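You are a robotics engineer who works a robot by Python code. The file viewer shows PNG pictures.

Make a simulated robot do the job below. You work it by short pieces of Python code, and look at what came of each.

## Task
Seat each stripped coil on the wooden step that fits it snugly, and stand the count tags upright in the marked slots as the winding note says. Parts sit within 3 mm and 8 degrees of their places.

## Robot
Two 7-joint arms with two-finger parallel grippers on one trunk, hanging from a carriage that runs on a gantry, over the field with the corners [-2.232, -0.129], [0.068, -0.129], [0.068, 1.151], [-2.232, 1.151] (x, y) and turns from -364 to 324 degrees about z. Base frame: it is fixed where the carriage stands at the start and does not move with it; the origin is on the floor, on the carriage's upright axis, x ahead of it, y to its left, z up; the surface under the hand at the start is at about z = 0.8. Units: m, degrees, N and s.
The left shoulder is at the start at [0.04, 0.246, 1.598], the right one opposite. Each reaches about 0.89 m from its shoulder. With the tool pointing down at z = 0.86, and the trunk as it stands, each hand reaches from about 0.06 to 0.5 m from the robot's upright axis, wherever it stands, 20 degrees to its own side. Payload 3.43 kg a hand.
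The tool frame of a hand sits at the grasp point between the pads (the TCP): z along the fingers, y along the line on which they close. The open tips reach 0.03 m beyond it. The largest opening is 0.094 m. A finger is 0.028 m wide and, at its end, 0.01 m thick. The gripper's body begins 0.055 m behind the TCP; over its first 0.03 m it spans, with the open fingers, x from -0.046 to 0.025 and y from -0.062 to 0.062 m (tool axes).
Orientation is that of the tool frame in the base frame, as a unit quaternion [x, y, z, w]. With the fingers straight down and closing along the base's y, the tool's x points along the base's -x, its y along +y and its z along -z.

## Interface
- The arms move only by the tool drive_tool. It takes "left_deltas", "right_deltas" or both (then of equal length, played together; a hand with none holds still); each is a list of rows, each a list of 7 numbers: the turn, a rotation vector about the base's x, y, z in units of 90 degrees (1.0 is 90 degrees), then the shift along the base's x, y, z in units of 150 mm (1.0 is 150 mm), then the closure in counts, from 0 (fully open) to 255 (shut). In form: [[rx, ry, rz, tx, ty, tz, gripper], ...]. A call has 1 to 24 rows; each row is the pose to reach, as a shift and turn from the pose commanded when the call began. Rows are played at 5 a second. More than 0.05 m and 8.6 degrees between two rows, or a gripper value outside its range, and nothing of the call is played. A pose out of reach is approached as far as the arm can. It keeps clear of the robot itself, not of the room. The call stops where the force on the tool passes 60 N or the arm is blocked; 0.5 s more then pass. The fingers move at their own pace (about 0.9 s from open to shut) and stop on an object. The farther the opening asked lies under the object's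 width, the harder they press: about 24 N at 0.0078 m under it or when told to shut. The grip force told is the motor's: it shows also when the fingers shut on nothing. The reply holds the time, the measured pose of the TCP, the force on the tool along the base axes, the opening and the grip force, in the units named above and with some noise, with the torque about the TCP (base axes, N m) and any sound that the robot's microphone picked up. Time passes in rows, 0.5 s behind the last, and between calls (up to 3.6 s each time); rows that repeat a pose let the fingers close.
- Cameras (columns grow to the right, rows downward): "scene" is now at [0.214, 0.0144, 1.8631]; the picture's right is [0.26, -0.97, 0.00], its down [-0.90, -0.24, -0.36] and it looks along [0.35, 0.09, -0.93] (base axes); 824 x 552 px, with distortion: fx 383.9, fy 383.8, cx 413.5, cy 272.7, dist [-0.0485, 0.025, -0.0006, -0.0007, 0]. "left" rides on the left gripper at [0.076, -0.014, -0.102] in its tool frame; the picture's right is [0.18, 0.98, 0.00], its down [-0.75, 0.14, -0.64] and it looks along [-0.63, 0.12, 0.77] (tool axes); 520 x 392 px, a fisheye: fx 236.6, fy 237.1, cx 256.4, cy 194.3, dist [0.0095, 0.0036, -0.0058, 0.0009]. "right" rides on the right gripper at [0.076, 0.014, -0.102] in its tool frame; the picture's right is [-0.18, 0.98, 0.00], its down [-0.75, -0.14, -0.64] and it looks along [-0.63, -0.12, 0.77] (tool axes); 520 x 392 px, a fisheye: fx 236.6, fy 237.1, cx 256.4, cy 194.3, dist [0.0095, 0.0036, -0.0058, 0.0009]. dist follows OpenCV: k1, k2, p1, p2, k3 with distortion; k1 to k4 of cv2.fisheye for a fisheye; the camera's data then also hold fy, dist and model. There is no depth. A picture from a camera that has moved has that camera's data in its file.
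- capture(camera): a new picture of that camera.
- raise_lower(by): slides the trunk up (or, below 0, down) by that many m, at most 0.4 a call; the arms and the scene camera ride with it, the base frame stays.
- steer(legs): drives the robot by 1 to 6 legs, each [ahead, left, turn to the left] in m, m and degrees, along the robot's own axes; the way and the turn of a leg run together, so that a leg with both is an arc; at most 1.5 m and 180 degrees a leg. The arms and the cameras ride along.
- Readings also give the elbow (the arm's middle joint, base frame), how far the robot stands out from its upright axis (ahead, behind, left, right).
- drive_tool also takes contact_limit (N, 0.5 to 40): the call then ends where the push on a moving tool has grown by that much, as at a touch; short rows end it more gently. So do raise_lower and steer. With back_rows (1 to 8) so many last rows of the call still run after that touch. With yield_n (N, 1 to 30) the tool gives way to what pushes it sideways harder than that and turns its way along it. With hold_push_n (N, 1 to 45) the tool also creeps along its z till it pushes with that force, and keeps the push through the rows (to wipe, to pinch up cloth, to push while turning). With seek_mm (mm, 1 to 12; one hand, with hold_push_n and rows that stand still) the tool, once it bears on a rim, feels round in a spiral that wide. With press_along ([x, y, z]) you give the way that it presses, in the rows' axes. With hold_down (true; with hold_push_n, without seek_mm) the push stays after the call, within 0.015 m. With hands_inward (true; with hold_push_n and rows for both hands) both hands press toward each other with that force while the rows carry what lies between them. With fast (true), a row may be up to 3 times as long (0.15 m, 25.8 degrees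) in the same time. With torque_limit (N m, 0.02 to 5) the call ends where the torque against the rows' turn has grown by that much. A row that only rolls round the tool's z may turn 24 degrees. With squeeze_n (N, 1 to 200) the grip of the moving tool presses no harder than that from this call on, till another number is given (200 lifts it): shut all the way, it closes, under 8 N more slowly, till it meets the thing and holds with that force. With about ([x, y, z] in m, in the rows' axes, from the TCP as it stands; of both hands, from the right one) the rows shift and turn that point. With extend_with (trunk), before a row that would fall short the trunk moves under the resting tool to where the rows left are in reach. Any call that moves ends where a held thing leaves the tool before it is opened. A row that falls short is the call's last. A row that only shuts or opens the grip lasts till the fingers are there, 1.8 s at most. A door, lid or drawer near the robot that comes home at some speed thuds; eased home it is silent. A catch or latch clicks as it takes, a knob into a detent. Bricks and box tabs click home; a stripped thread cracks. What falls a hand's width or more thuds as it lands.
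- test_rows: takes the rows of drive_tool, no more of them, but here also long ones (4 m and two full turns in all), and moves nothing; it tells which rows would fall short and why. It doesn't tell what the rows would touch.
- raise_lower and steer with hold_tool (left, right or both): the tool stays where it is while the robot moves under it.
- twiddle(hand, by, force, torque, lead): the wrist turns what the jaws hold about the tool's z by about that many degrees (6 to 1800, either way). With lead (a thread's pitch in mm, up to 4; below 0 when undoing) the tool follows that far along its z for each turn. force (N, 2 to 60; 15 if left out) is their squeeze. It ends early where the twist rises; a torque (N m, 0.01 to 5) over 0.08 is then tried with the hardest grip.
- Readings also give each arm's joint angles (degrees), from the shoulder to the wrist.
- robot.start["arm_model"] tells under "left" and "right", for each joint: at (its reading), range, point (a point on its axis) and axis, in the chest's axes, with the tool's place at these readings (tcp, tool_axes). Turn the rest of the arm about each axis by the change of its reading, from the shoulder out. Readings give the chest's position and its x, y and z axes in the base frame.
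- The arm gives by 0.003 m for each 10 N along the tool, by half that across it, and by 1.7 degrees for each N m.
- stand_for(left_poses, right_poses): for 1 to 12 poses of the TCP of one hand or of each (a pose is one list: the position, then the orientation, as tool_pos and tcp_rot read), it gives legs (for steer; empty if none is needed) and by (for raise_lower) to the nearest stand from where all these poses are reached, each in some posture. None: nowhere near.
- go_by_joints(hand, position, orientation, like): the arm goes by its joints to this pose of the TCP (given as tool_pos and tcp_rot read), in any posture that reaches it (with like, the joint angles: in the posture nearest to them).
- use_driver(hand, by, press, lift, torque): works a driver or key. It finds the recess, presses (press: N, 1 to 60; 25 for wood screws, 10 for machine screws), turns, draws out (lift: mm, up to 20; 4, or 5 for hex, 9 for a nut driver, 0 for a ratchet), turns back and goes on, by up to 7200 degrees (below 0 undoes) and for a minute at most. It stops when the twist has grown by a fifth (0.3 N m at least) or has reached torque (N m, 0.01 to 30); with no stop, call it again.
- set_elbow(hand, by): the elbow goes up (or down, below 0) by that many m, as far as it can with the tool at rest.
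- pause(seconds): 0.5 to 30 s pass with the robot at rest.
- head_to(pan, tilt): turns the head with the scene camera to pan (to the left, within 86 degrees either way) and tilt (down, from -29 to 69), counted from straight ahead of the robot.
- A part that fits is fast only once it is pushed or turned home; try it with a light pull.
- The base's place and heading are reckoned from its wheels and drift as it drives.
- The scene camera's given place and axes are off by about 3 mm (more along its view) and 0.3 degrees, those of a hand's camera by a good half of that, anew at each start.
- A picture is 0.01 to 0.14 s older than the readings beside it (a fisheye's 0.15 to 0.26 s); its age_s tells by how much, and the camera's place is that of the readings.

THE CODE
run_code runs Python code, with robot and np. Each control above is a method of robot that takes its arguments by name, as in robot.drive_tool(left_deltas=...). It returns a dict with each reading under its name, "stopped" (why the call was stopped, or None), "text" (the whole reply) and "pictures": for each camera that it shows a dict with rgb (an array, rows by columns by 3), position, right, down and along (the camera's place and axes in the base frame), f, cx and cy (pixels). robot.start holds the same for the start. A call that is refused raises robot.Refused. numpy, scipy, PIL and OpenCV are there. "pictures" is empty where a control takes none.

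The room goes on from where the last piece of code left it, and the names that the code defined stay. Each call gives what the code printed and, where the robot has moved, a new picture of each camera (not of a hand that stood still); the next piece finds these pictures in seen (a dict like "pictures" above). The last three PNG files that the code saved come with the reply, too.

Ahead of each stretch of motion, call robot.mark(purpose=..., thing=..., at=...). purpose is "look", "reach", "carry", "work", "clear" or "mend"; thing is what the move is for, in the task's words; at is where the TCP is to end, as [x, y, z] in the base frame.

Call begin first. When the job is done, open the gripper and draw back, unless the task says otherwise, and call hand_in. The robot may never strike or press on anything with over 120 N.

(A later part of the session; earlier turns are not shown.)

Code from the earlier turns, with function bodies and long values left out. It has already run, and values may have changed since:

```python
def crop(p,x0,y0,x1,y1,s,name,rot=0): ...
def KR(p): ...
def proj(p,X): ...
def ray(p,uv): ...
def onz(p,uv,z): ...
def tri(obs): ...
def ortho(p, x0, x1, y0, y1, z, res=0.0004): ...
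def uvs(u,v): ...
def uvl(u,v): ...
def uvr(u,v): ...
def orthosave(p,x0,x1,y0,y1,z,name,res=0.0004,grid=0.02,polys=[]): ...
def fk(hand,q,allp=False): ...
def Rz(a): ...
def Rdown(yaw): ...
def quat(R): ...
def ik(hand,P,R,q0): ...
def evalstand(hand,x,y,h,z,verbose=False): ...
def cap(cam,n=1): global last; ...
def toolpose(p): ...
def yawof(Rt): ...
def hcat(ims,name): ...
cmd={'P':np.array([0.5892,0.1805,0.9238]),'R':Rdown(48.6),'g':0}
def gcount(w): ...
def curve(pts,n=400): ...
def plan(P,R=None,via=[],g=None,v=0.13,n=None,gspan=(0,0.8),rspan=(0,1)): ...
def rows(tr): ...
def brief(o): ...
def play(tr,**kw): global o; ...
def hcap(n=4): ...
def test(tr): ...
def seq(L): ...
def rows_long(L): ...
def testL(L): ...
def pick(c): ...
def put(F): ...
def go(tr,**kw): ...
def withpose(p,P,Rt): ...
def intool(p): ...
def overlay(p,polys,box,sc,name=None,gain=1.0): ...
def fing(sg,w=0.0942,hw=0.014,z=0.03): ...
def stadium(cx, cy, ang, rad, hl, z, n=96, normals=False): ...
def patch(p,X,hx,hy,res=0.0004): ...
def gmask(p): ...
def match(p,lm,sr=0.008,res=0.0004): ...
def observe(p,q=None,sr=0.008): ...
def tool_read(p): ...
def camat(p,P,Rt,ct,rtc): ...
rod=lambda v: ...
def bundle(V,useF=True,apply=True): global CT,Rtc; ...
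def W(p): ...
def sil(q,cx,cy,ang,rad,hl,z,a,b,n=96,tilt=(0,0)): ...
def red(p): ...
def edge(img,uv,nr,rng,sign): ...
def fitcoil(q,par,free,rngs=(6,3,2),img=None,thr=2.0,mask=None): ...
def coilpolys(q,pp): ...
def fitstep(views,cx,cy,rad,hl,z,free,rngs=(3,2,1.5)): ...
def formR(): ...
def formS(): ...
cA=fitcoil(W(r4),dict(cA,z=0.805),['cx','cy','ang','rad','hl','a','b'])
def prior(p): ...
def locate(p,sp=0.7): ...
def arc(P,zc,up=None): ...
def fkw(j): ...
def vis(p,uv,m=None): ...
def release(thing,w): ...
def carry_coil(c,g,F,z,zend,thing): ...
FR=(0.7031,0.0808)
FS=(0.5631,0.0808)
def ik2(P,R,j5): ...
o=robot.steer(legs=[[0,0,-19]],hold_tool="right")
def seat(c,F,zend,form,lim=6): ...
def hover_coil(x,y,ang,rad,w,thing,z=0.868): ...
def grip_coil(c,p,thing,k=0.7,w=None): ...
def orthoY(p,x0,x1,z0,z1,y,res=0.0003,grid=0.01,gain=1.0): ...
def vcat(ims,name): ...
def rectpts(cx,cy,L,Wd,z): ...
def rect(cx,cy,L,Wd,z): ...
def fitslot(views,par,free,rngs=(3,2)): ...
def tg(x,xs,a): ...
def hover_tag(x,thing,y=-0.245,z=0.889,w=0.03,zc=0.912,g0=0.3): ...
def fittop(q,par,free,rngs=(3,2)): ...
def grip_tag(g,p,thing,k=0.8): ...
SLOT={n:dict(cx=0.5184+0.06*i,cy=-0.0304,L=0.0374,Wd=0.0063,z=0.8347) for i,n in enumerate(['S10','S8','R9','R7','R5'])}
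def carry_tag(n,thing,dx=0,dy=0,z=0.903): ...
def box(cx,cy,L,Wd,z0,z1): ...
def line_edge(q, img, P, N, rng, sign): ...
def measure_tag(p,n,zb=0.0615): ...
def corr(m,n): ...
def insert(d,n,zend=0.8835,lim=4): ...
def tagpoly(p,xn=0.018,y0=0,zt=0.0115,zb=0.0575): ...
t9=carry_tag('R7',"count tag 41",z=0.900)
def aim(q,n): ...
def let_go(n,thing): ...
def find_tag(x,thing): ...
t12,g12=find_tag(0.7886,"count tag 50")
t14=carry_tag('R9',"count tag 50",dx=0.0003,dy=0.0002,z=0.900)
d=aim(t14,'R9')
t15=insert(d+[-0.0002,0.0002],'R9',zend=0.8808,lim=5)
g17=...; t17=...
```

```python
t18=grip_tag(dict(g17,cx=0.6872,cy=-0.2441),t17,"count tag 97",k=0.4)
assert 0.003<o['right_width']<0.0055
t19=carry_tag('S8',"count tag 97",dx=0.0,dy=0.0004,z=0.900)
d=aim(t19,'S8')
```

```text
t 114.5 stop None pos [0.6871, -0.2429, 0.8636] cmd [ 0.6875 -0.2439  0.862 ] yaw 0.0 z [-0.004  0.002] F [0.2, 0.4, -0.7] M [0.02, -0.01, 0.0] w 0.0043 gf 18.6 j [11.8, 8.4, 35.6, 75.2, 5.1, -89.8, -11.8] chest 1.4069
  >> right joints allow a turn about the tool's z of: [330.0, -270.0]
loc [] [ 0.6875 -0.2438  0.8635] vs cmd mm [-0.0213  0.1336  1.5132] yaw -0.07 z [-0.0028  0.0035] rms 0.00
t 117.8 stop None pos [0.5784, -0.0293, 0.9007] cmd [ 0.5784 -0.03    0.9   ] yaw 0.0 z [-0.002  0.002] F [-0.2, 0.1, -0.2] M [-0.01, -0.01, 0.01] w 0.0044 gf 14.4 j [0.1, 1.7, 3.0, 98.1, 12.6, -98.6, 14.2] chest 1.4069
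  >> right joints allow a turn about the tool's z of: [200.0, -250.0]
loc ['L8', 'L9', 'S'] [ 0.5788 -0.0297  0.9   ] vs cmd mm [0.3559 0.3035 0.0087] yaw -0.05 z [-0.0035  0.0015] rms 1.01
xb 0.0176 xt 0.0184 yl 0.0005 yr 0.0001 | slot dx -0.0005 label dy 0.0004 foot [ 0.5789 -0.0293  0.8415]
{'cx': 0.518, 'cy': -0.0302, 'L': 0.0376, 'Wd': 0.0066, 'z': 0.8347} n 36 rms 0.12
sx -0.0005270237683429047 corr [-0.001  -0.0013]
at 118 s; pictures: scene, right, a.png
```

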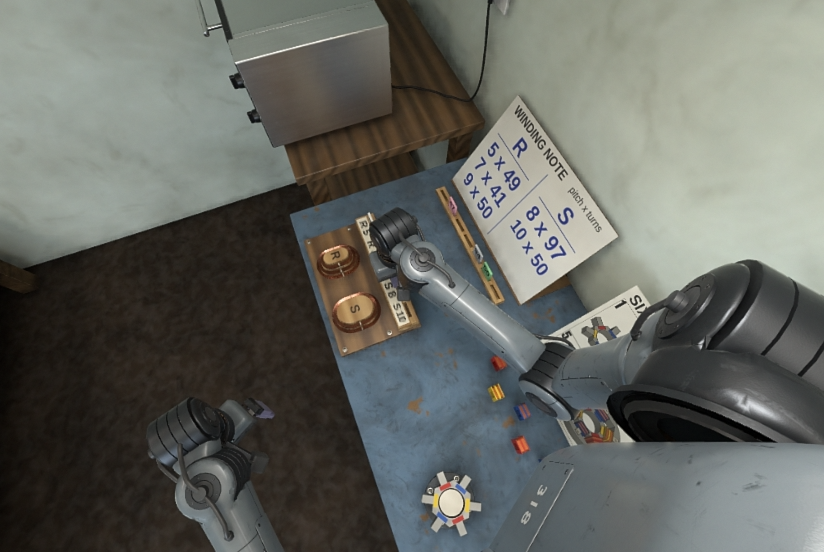

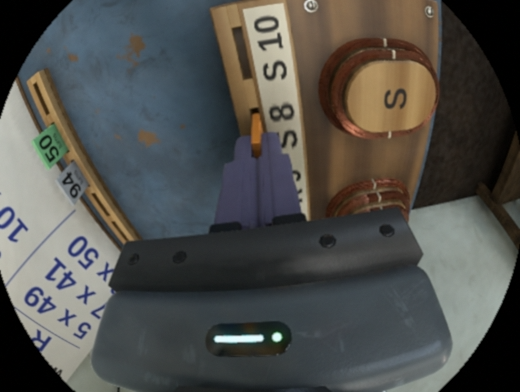

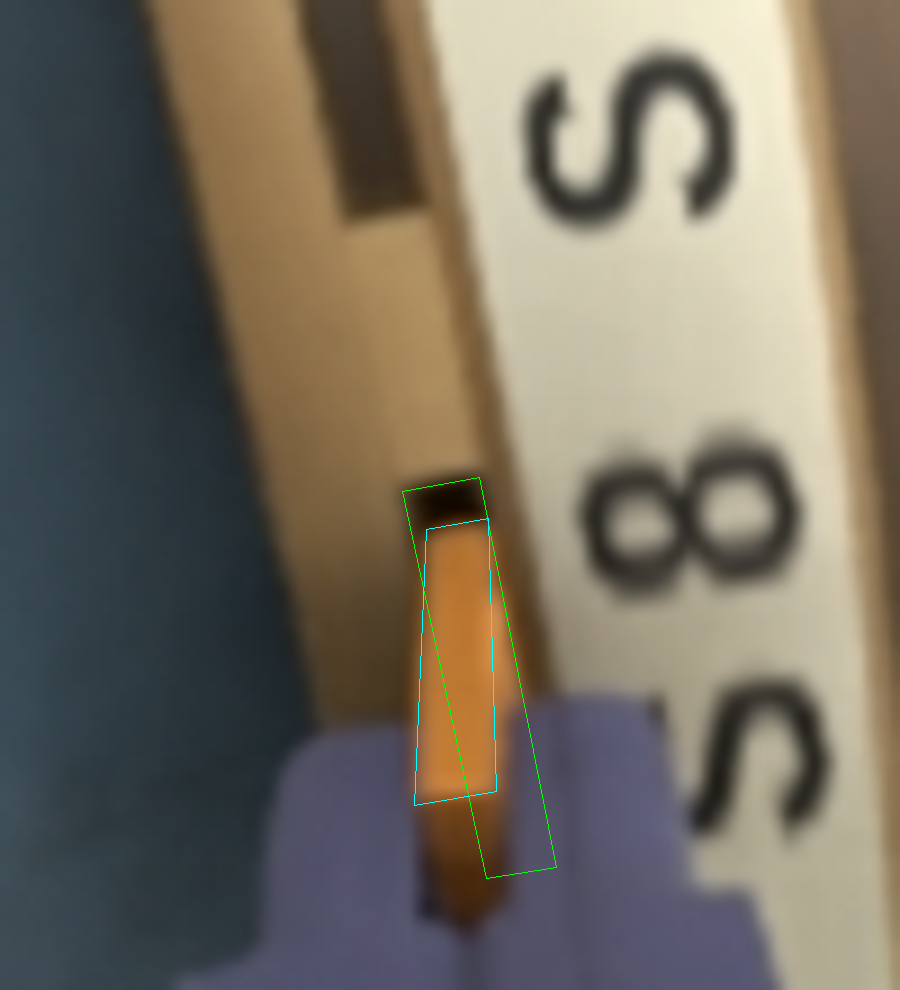

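```python
t20=insert([-0.0011,-0.0010],'S8',zend=0.8818,lim=5)
if t20['pose'][0][2]<0.8855:
    t21,f21=let_go('S8',"count tag 97")
    t22,g22=find_tag(0.5382,"count tag 50")
```

```text
t 119.4 stop None pos [0.5768, -0.0314, 0.8827] cmd [ 0.5773 -0.031   0.8818] yaw 0.0 z [-0.004  0.004] F [-0.2, 0.2, 2.2] M [0.05, 0.01, 0.01] w 0.0044 gf 15.3 j [-0.3, 1.0, 3.8, 95.9, 12.4, -95.9, 13.6] chest 1.4069
  >> right joints allow a turn about the tool's z of: [210.0, -250.0]
loc ['L8', 'L9', 'S'] [ 0.5771 -0.0312  0.8826] vs cmd mm [-0.198  -0.1696  0.8229] yaw -0.03 z [-0.0015  0.0048] rms 0.90
t 120.1 stop None pos [0.5767, -0.0316, 0.8817] cmd [ 0.5773 -0.031   0.8818] yaw 0.0 z [-0.004  0.004] F [-0.1, 0.7, 0.5] M [0.0, 0.02, 0.04] w 0.0262 gf 0.1 j [-0.2, 0.9, 3.8, 95.7, 12.4, -95.7, 13.6] chest 1.4068
  >> right_mean force: [-0.09, 0.25, 1.4]
  >> right joints allow a turn about the tool's z of: [210.0, -250.0]
loc ['L8', 'L9', 'S'] [ 0.5769 -0.0312  0.8815] vs cmd mm [-0.433  -0.1768 -0.3076] yaw -0.02 z [-0.0029  0.0037] rms 0.97
{'cx': 0.5794, 'cy': -0.0309, 'L': 0.0355, 'Wd': 0.005, 'z': 0.8675} n 20 rms 0.27
Traceback (most recent call last):
  File "code50", line 5, in <module>
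    t22,g22=find_tag(0.5382,"count tag 50")
            ~~~~~~~~^^^^^^^^^^^^^^^^^^^^^^^
  File "code46", line 8, in find_tag
    q=hover_tag(x,thing,y=-0.2448,w=0.026,zc=0.918)
  File "code37", line 6, in hover_tag
    go(tr); q=hcap(); locate(q); return q
    ~~^^^^
  File "code12", line 4, in go
    if 'every row is in reach' not in t: raise RuntimeError(t)
                                         ^^^^^^^^^^^^^^^^^^^^^
RuntimeError: right hand would fall short: row 8 (row 8: the arm would meet the robot's body; short by 0.022 m and 0.0 degrees; another posture of the arm reaches the last pose; with extend_with the robot looks for a place from which the rows are in reach)
at 120 s; pictures: scene, right, b.png, a.png
```

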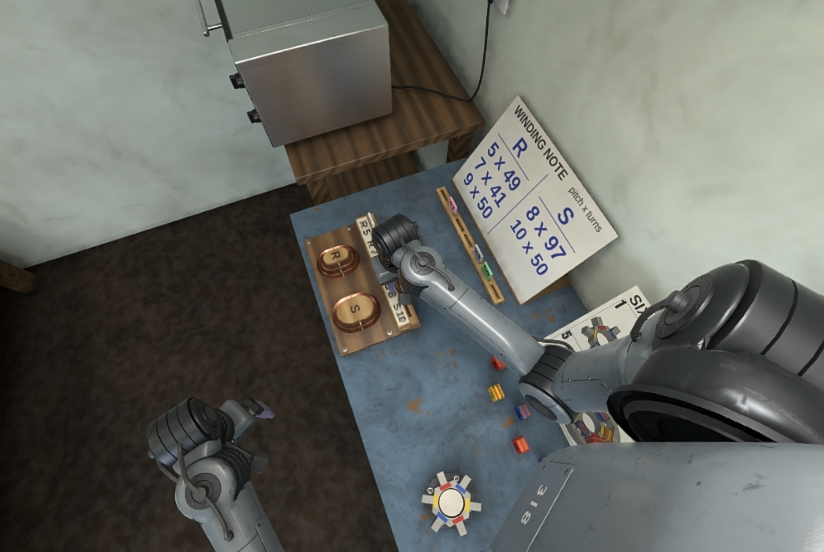

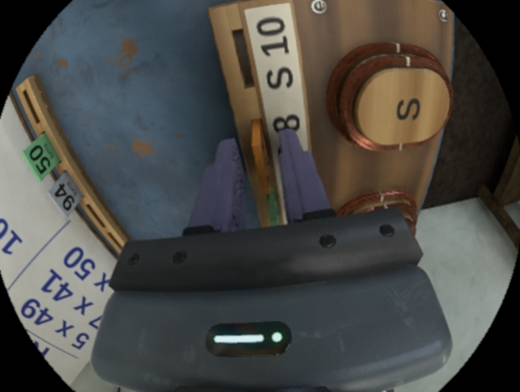

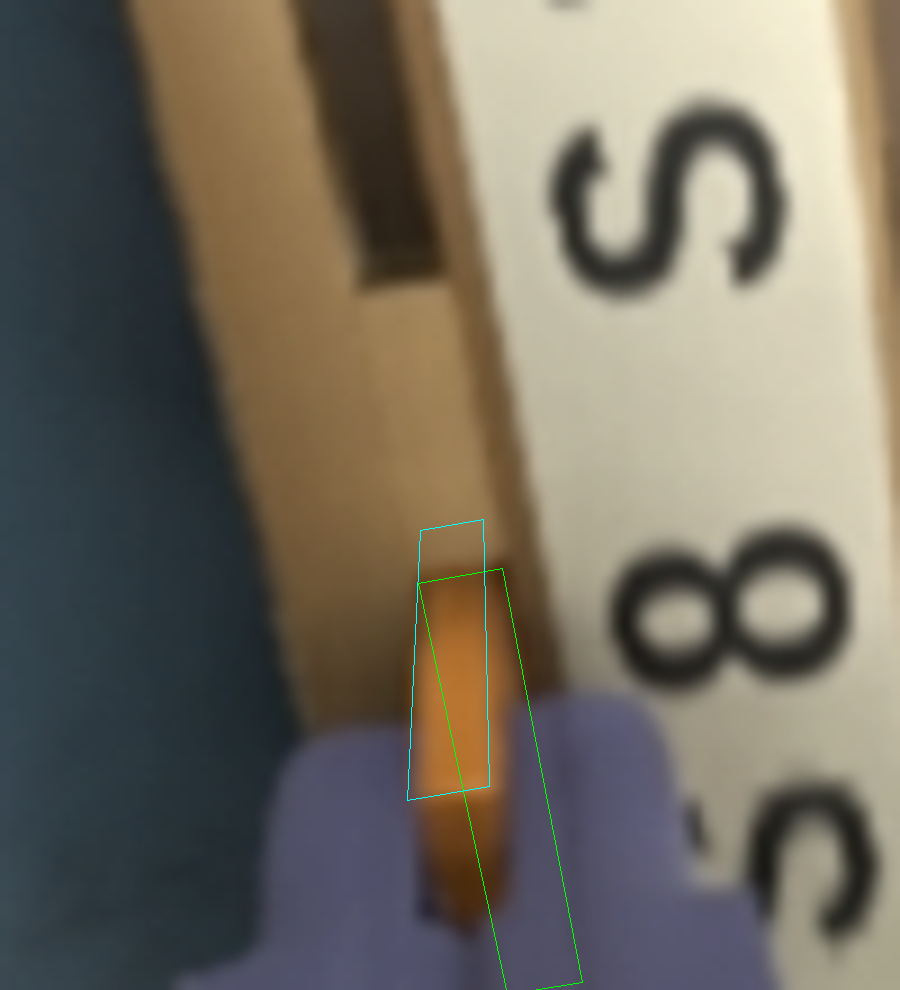

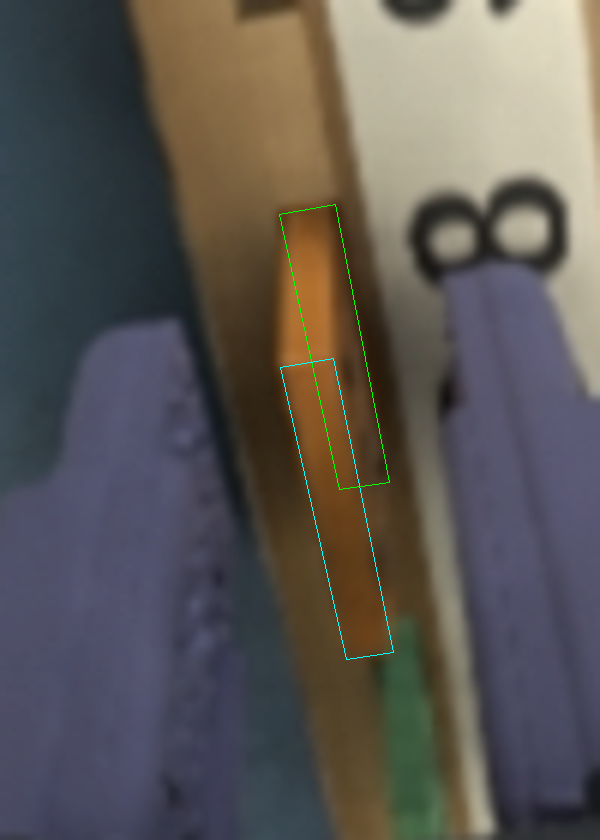

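```python
a=cmd['P']; P=np.array([0.5382,-0.2446,0.889])
via=[[a[0],a[1],0.900],[a[0],a[1],0.912],[a[0]-0.008,a[1]-0.045,0.912],[P[0],P[1]+0.05,0.900],[P[0],P[1],0.897]]
tr=plan(P,Rdown(0),via=via,v=0.11); print(np.array([t[0] for t in tr])); print(test(tr))
save=dict(cmd)
cmd['P']=np.array([0.5382,-0.2446,0.862]); a=cmd['P']; Q=np.array([0.518,-0.0304,0.900])
def via_last(a,Q): return [[a[0],a[1],0.878],[a[0],a[1],0.895],[a[0]-0.002,a[1]+0.05,0.900],[Q[0],Q[1]-0.06,0.909],[Q[0],Q[1],0.908]]
tr2=plan(Q,Rdown(0),via=via_last(a,Q),n=11); cmd.update(save)
print(np.array([t[0] for t in tr2]))
print(len(tr),test(tr+[(a,Rdown(0),0)]+tr2))
```

```text
[[ 0.5773 -0.031   0.8867]
 [ 0.5773 -0.031   0.9002]
 [ 0.5751 -0.0432  0.9116]
 [ 0.5703 -0.0683  0.9116]
 [ 0.5637 -0.0965  0.9096]
 [ 0.5561 -0.1263  0.9069]
 [ 0.5486 -0.1559  0.9039]
 [ 0.5424 -0.1842  0.9013]
 [ 0.5387 -0.2094  0.8992]
 [ 0.5382 -0.2297  0.8975]
 [ 0.5382 -0.2424  0.8932]
 [ 0.5382 -0.2446  0.889 ]]
every row is in reach
[[ 0.5382 -0.2446  0.8678]
 [ 0.5382 -0.2446  0.8836]
 [ 0.5375 -0.228   0.8964]
 [ 0.5355 -0.199   0.8995]
 [ 0.5311 -0.1669  0.9024]
 [ 0.5256 -0.1338  0.9052]
 [ 0.5209 -0.1016  0.9075]
 [ 0.5183 -0.0726  0.9085]
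 [ 0.518  -0.0489  0.9079]
 [ 0.518  -0.0336  0.9044]
 [ 0.518  -0.0304  0.9   ]]
12 every row is in reach
at 120 s; pictures: scene
```

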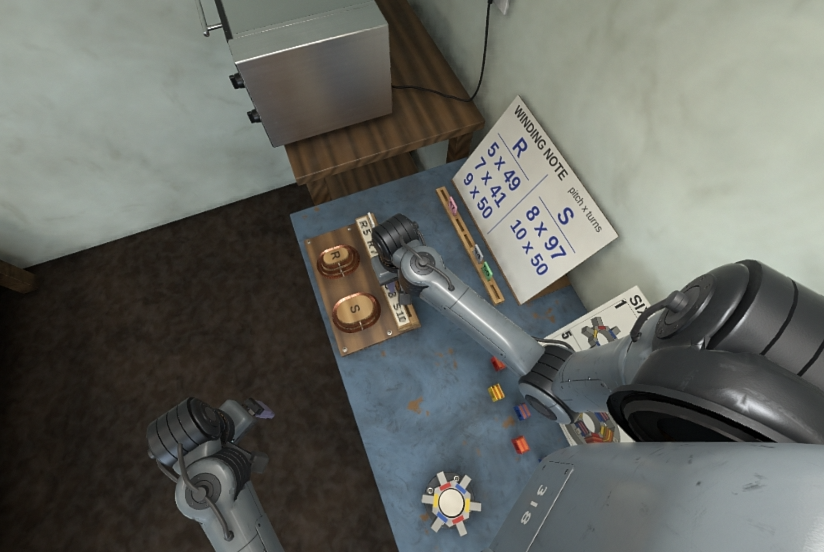

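```python
robot.mark(purpose="reach",thing="count tag 50",at=[0.5382,-0.2446,0.862])
go(tr); t22=hcap(); locate(t22)
g22=fittop(W(t22),dict(cx=0.5382,cy=-0.245,L=0.0355,Wd=0.005,z=0.8495),['cx','cy','L'],rngs=(4,2))
overlay(W(t22),[rect(**g22)],(205,70,305,210),6,'b.png',1.3)
```

```text
t 122.9 stop None pos [0.5374, -0.2449, 0.8906] cmd [ 0.5382 -0.2446  0.889 ] yaw 0.0 z [-0.002  0.006] F [0.0, 0.6, -0.8] M [0.01, 0.01, 0.03] w 0.0262 gf 0.0 j [-9.1, -6.3, 37.9, 107.8, 7.8, -97.0, -16.3] chest 1.4069
  >> right joints allow a turn about the tool's z of: [230.0, -210.0]
loc ['L8', 'R'] [ 0.5374 -0.2449  0.8903] vs cmd mm [-0.7876 -0.2641  1.2969] yaw 0.08 z [-0.0032  0.0058] rms 0.44
{'cx': 0.5382, 'cy': -0.2444, 'L': 0.0349, 'Wd': 0.005, 'z': 0.8495} n 20 rms 0.41
at 123 s; pictures: scene, right, b.png
```

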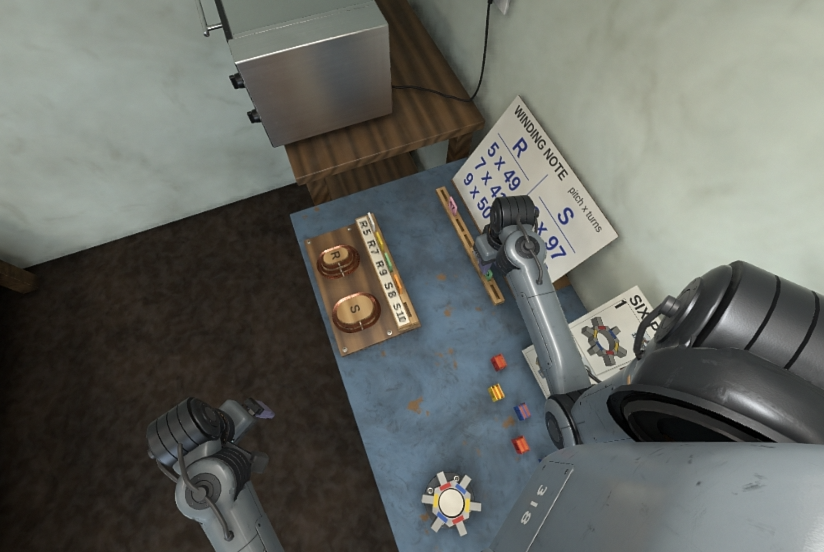

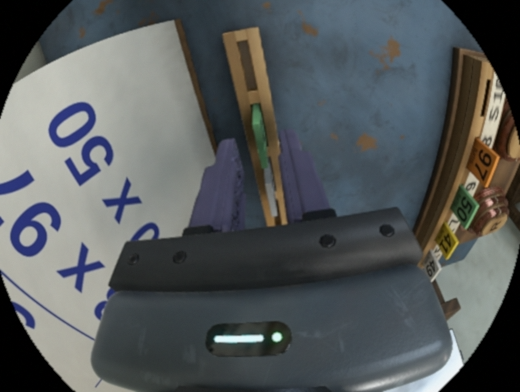

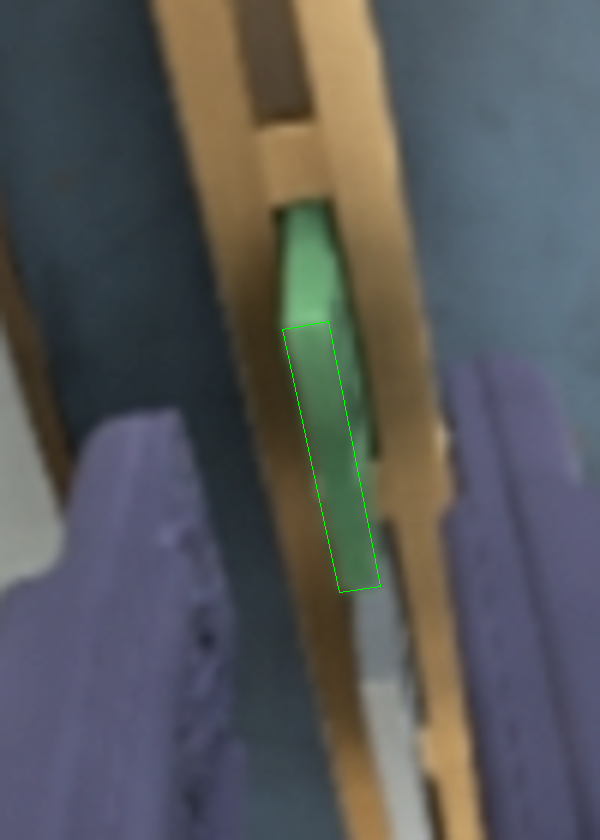

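```python
t23=grip_tag(g22,t22,"count tag 50",k=0.4)
assert 0.003<o['right_width']<0.0055
Q=np.array([0.5180,-0.0305,0.9005])
robot.mark(purpose="carry",thing="count tag 50",at=[0.518,-0.0305,0.882])
go(plan(Q,Rdown(0),via=via_last(cmd['P'],Q),n=13)); t24=hcap(6); locate(t24)
d=aim(t24,'S10')
```

```text
t 124.7 stop None pos [0.5385, -0.2451, 0.8622] cmd [ 0.5385 -0.2443  0.862 ] yaw 0.1 z [0.004 0.002] F [0.0, 0.0, -0.1] M [0.03, -0.01, -0.01] w 0.0044 gf 17.9 j [-8.8, -6.8, 38.2, 103.6, 7.7, -92.3, -16.7] chest 1.4069
  >> right joints allow a turn about the tool's z of: [240.0, -220.0]
loc ['R'] [ 0.5388 -0.2448  0.8628] vs cmd mm [ 0.2902 -0.4709  0.7816] yaw 0.14 z [0.0028 0.0016] rms 0.29
t 127.8 stop None pos [0.5173, -0.0296, 0.9011] cmd [ 0.518  -0.0305  0.9005] yaw 0.1 z [0.004 0.002] F [0.4, 0.9, 0.3] M [0.01, 0.0, -0.04] w 0.0044 gf 14.6 j [-9.2, 2.1, -1.5, 107.9, 12.4, -98.6, 19.1] chest 1.4069
  >> right joints allow a turn about the tool's z of: [190.0, -180.0]
loc ['S'] [ 0.5181 -0.0299  0.9012] vs cmd mm [0.1358 0.5922 0.7278] yaw 0.22 z [0.004  0.0007] rms 0.09
xb 0.0188 xt 0.0190 yl 0.0003 yr -0.0000 | slot dx 0.0003 label dy 0.0002 foot [ 0.5175 -0.0298  0.8427]
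sx 0.00033095887066824444 corr [ 0.0012 -0.001 ]
at 128 s; pictures: scene, right, a.png
```

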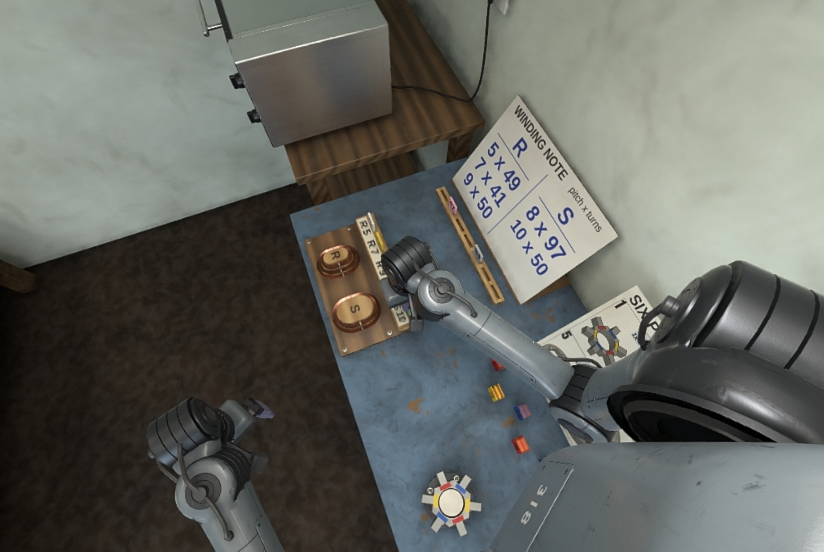

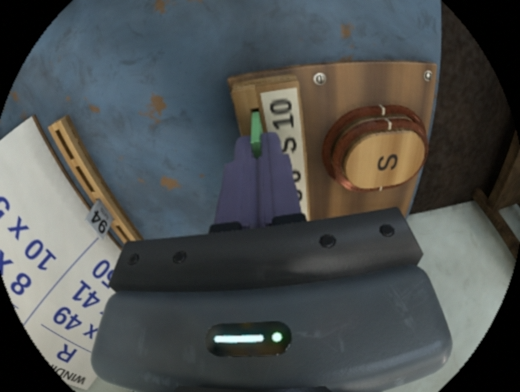

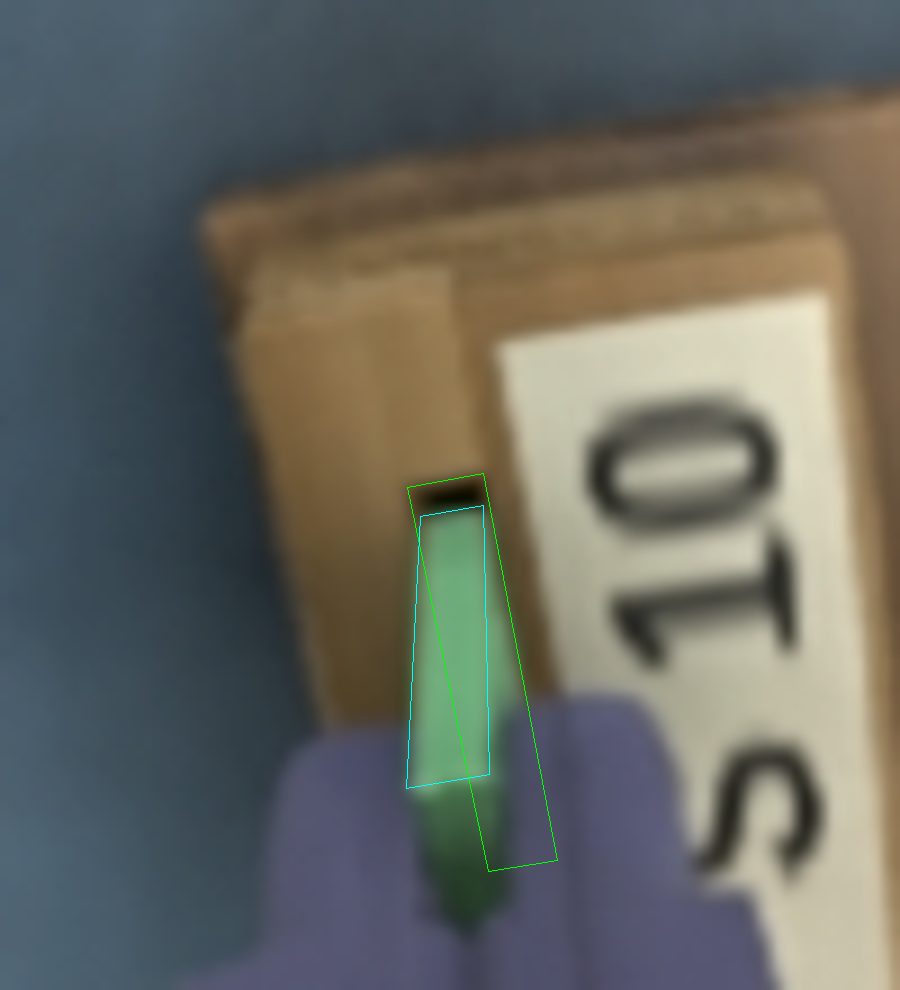

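```python
t25=insert([0.0010,-0.0006],'S10',zend=0.8812,lim=5)
a=cmd['P']
for P in ([0.43,-0.11,0.925],[0.40,-0.06,0.92],[0.56,-0.15,0.915]):
    for yw in (0,30,-30):
        print(P,yw,test(plan(P,Rdown(yw),via=[[a[0],a[1],0.90],[a[0],a[1],0.914]],n=10,rspan=(0.35,1)))[:120])
```

```text
t 129.2 stop None pos [0.5185, -0.0302, 0.8833] cmd [ 0.519  -0.0311  0.8812] yaw 0.1 z [0.004 0.004] F [0.7, 1.1, 0.9] M [0.09, -0.02, 0.0] w 0.0044 gf 14.6 j [-9.3, 1.3, -0.7, 105.1, 12.3, -95.6, 18.3] chest 1.4069
  >> right joints allow a turn about the tool's z of: [200.0, -220.0]
loc ['S'] [ 0.5195 -0.0305  0.8829] vs cmd mm [0.514  0.5765 1.6747] yaw 0.08 z [0.0037 0.0035] rms 0.30
[0.43, -0.11, 0.925] 0 every row is in reach
[0.43, -0.11, 0.925] 30 every row is in reach
[0.43, -0.11, 0.925] -30 every row is in reach
[0.4, -0.06, 0.92] 0 every row is in reach
[0.4, -0.06, 0.92] 30 every row is in reach
[0.4, -0.06, 0.92] -30 every row is in reach
[0.56, -0.15, 0.915] 0 every row is in reach
[0.56, -0.15, 0.915] 30 right hand would fall short: row 8, 9, 10 (row 8: the arm would meet the robot's body; short by 0.012 m and 4.0 degrees;
[0.56, -0.15, 0.915] -30 every row is in reach
at 129 s; pictures: scene, right, b.png
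```

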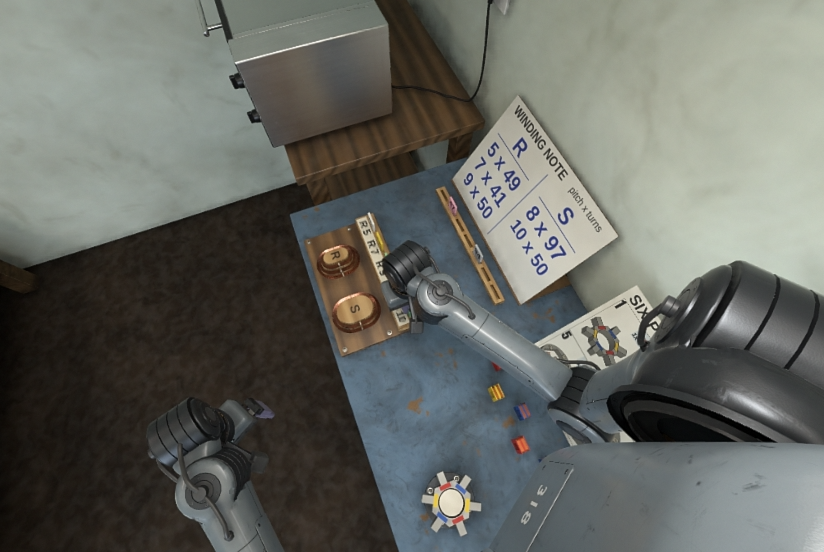

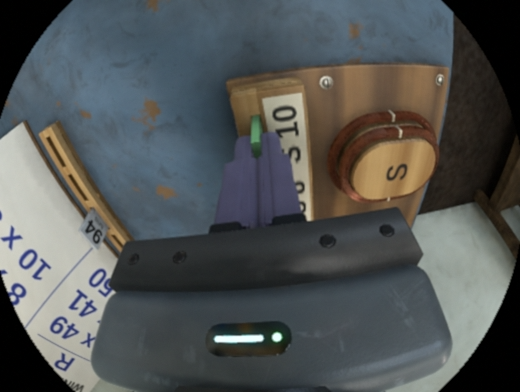

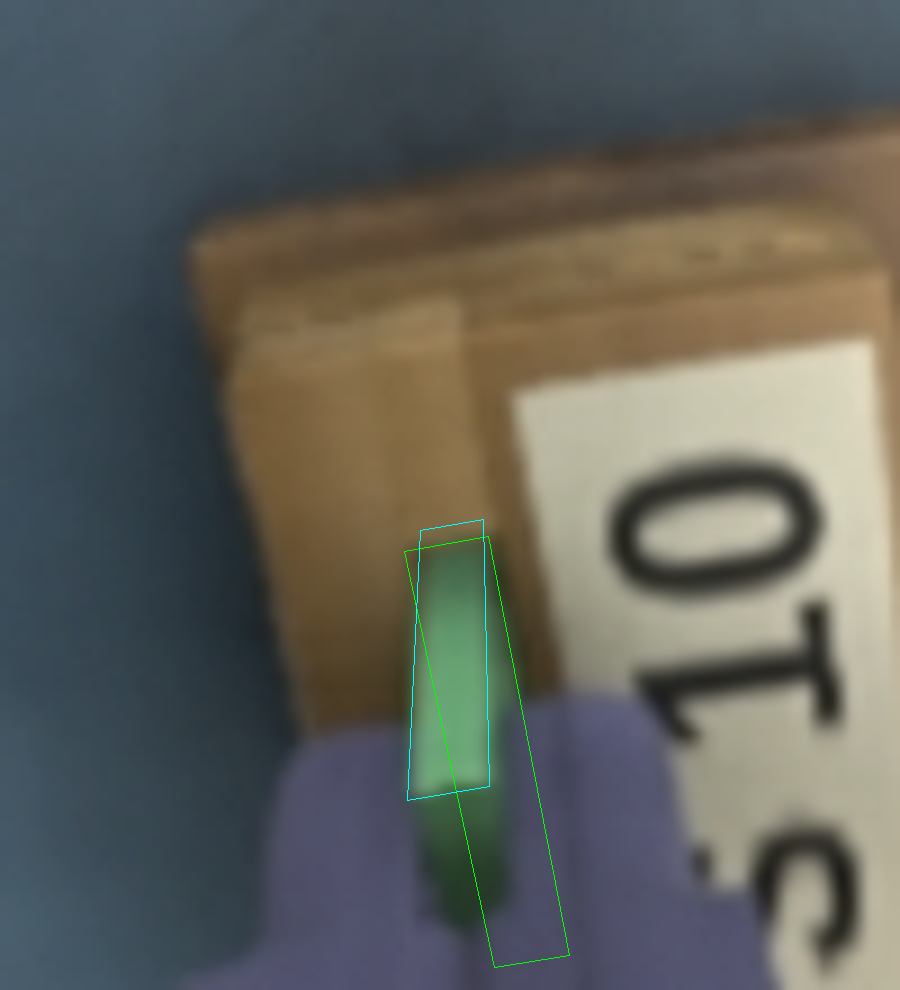

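```python
t26,f26=let_go('S10',"count tag 50")
a=cmd['P']
for P in ([0.435,-0.14,0.935],[0.43,-0.12,0.93],[0.43,-0.11,0.925]):
    tr=plan(P,Rdown(0),via=[[a[0],a[1],0.902],[a[0],a[1],0.916]],n=10,g=0,gspan=(0.3,0.9))
    if 'every row' in test(tr): break
robot.mark(purpose="clear",thing="count tags and stripped coils",at=P)
go(tr); t27=hcap(6); locate(t27); s27=cap('scene',6); l27=cap('left',6)
vcat([orthoY(W(p),0.47,0.81,0.80,0.885,-0.033,res=0.00025,gain=1.4) for p in [t27,t22,t17]],'a.png')
hcat([overlay(t27,[],(300,60,520,280),4,gain=1.3),overlay(s27,[],(290,190,440,370),5)],'b.png')
def seated(q,F,rads): return sum([[coilpolys(q,dict(cA,cx=F[0],cy=F[1],ang=0,rad=rd,z=0.816+0.014*i))[0]] for i,rd in enumerate(rads)],[])
hcat([overlay(W(t9),seated(W(t9),FR,[0.0373,0.0298,0.022]),(315,55,450,170),5.5,gain=1.5),overlay(W(t24),seated(W(t24),FS,[0.0408,0.0338]),(310,90,445,205),5.5,gain=1.5)],'c.png')
```

```text
t 130.0 stop None pos [0.5196, -0.0319, 0.8831] cmd [ 0.519  -0.0311  0.8812] yaw 0.1 z [0.004 0.004] F [-0.1, -0.3, 0.6] M [-0.01, 0.0, 0.0] w 0.0262 gf 0.1 j [-9.3, 1.2, -0.7, 105.0, 12.3, -95.5, 18.3] chest 1.4068
  >> right_mean force: [0.03, -0.23, 1.27]
  >> right joints allow a turn about the tool's z of: [200.0, -220.0]
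loc ['S'] [ 0.5185 -0.0315  0.8816] vs cmd mm [-0.4743 -0.3559  0.3729] yaw 0.05 z [0.0026 0.0033] rms 0.78
{'cx': 0.5193, 'cy': -0.031, 'L': 0.0355, 'Wd': 0.005, 'z': 0.8683} n 20 rms 0.23
t 132.3 stop None pos [0.4343, -0.14, 0.9367] cmd [ 0.435 -0.14   0.935] yaw -0.2 z [-0.002 -0.002] F [-0.1, -0.4, -0.5] M [-0.01, 0.01, 0.02] w 0.0936 gf 0.0 j [-29.2, -3.5, 10.7, 128.9, 13.3, -99.9, 5.8] chest 1.4069
  >> right joints allow a turn about the tool's z of: [190.0, -70.0]
loc ['S'] [ 0.4352 -0.1394  0.9369] vs cmd mm [0.171  0.5907 1.9379] yaw -0.20 z [-0.0013  0.0029] rms 0.70
at 132 s; pictures: scene, right, a.png, b.png, c.png
```

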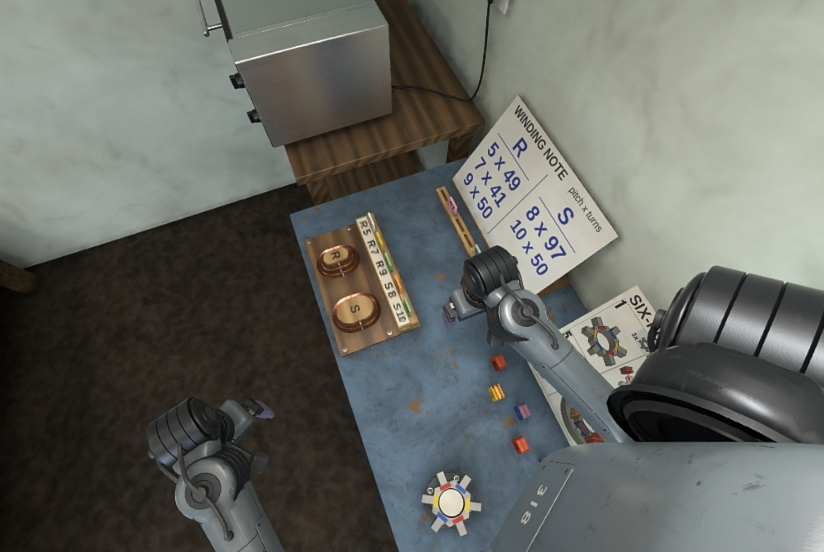

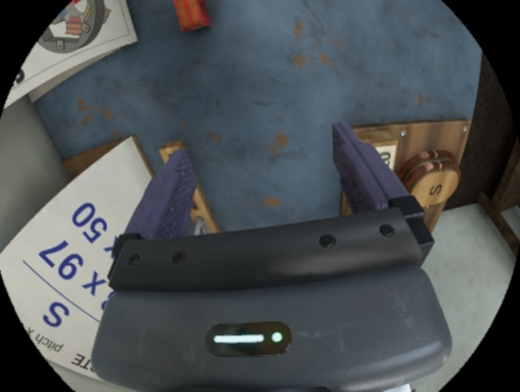

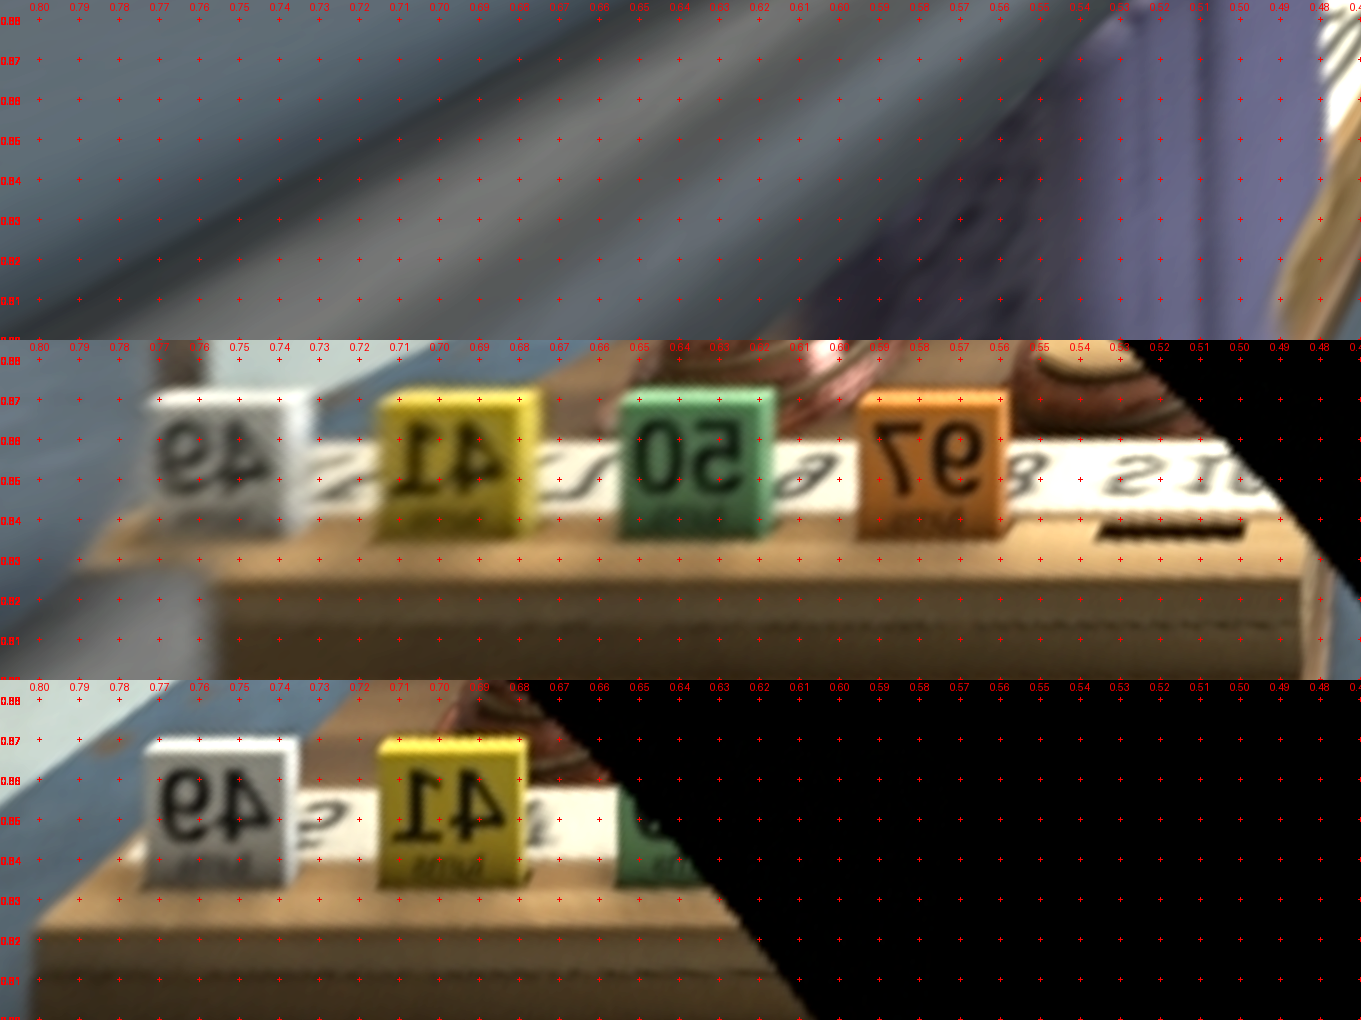

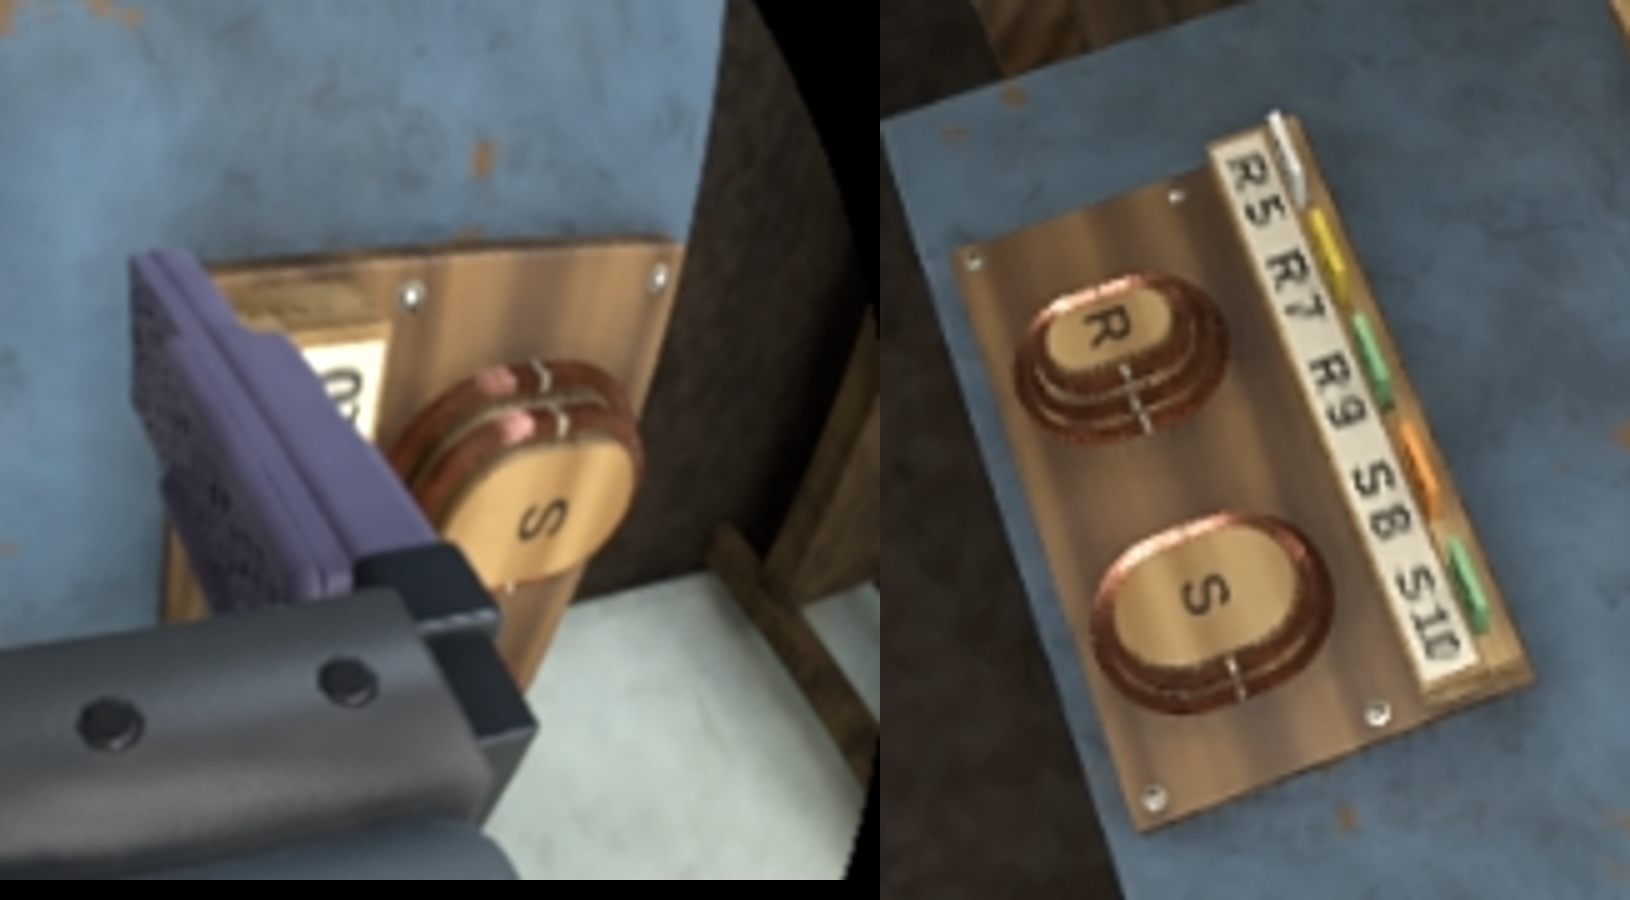

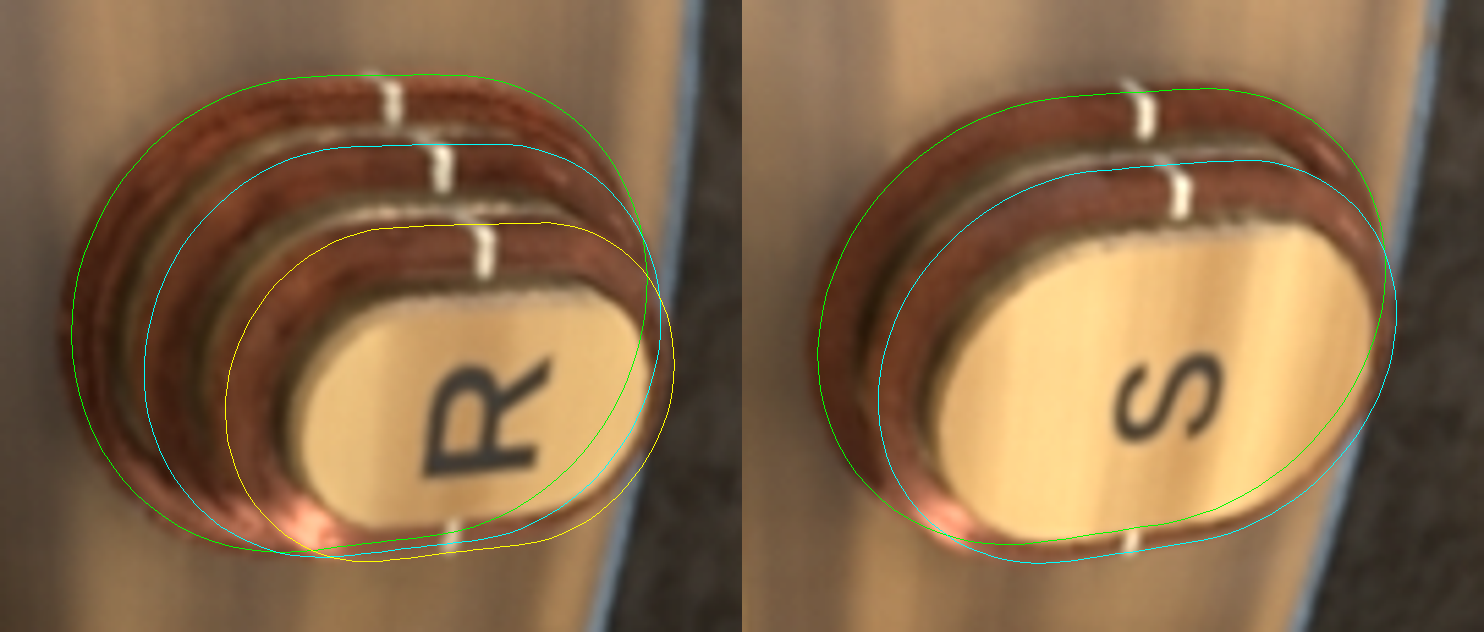

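Request:
hand_in()

```text
Handed in.
```

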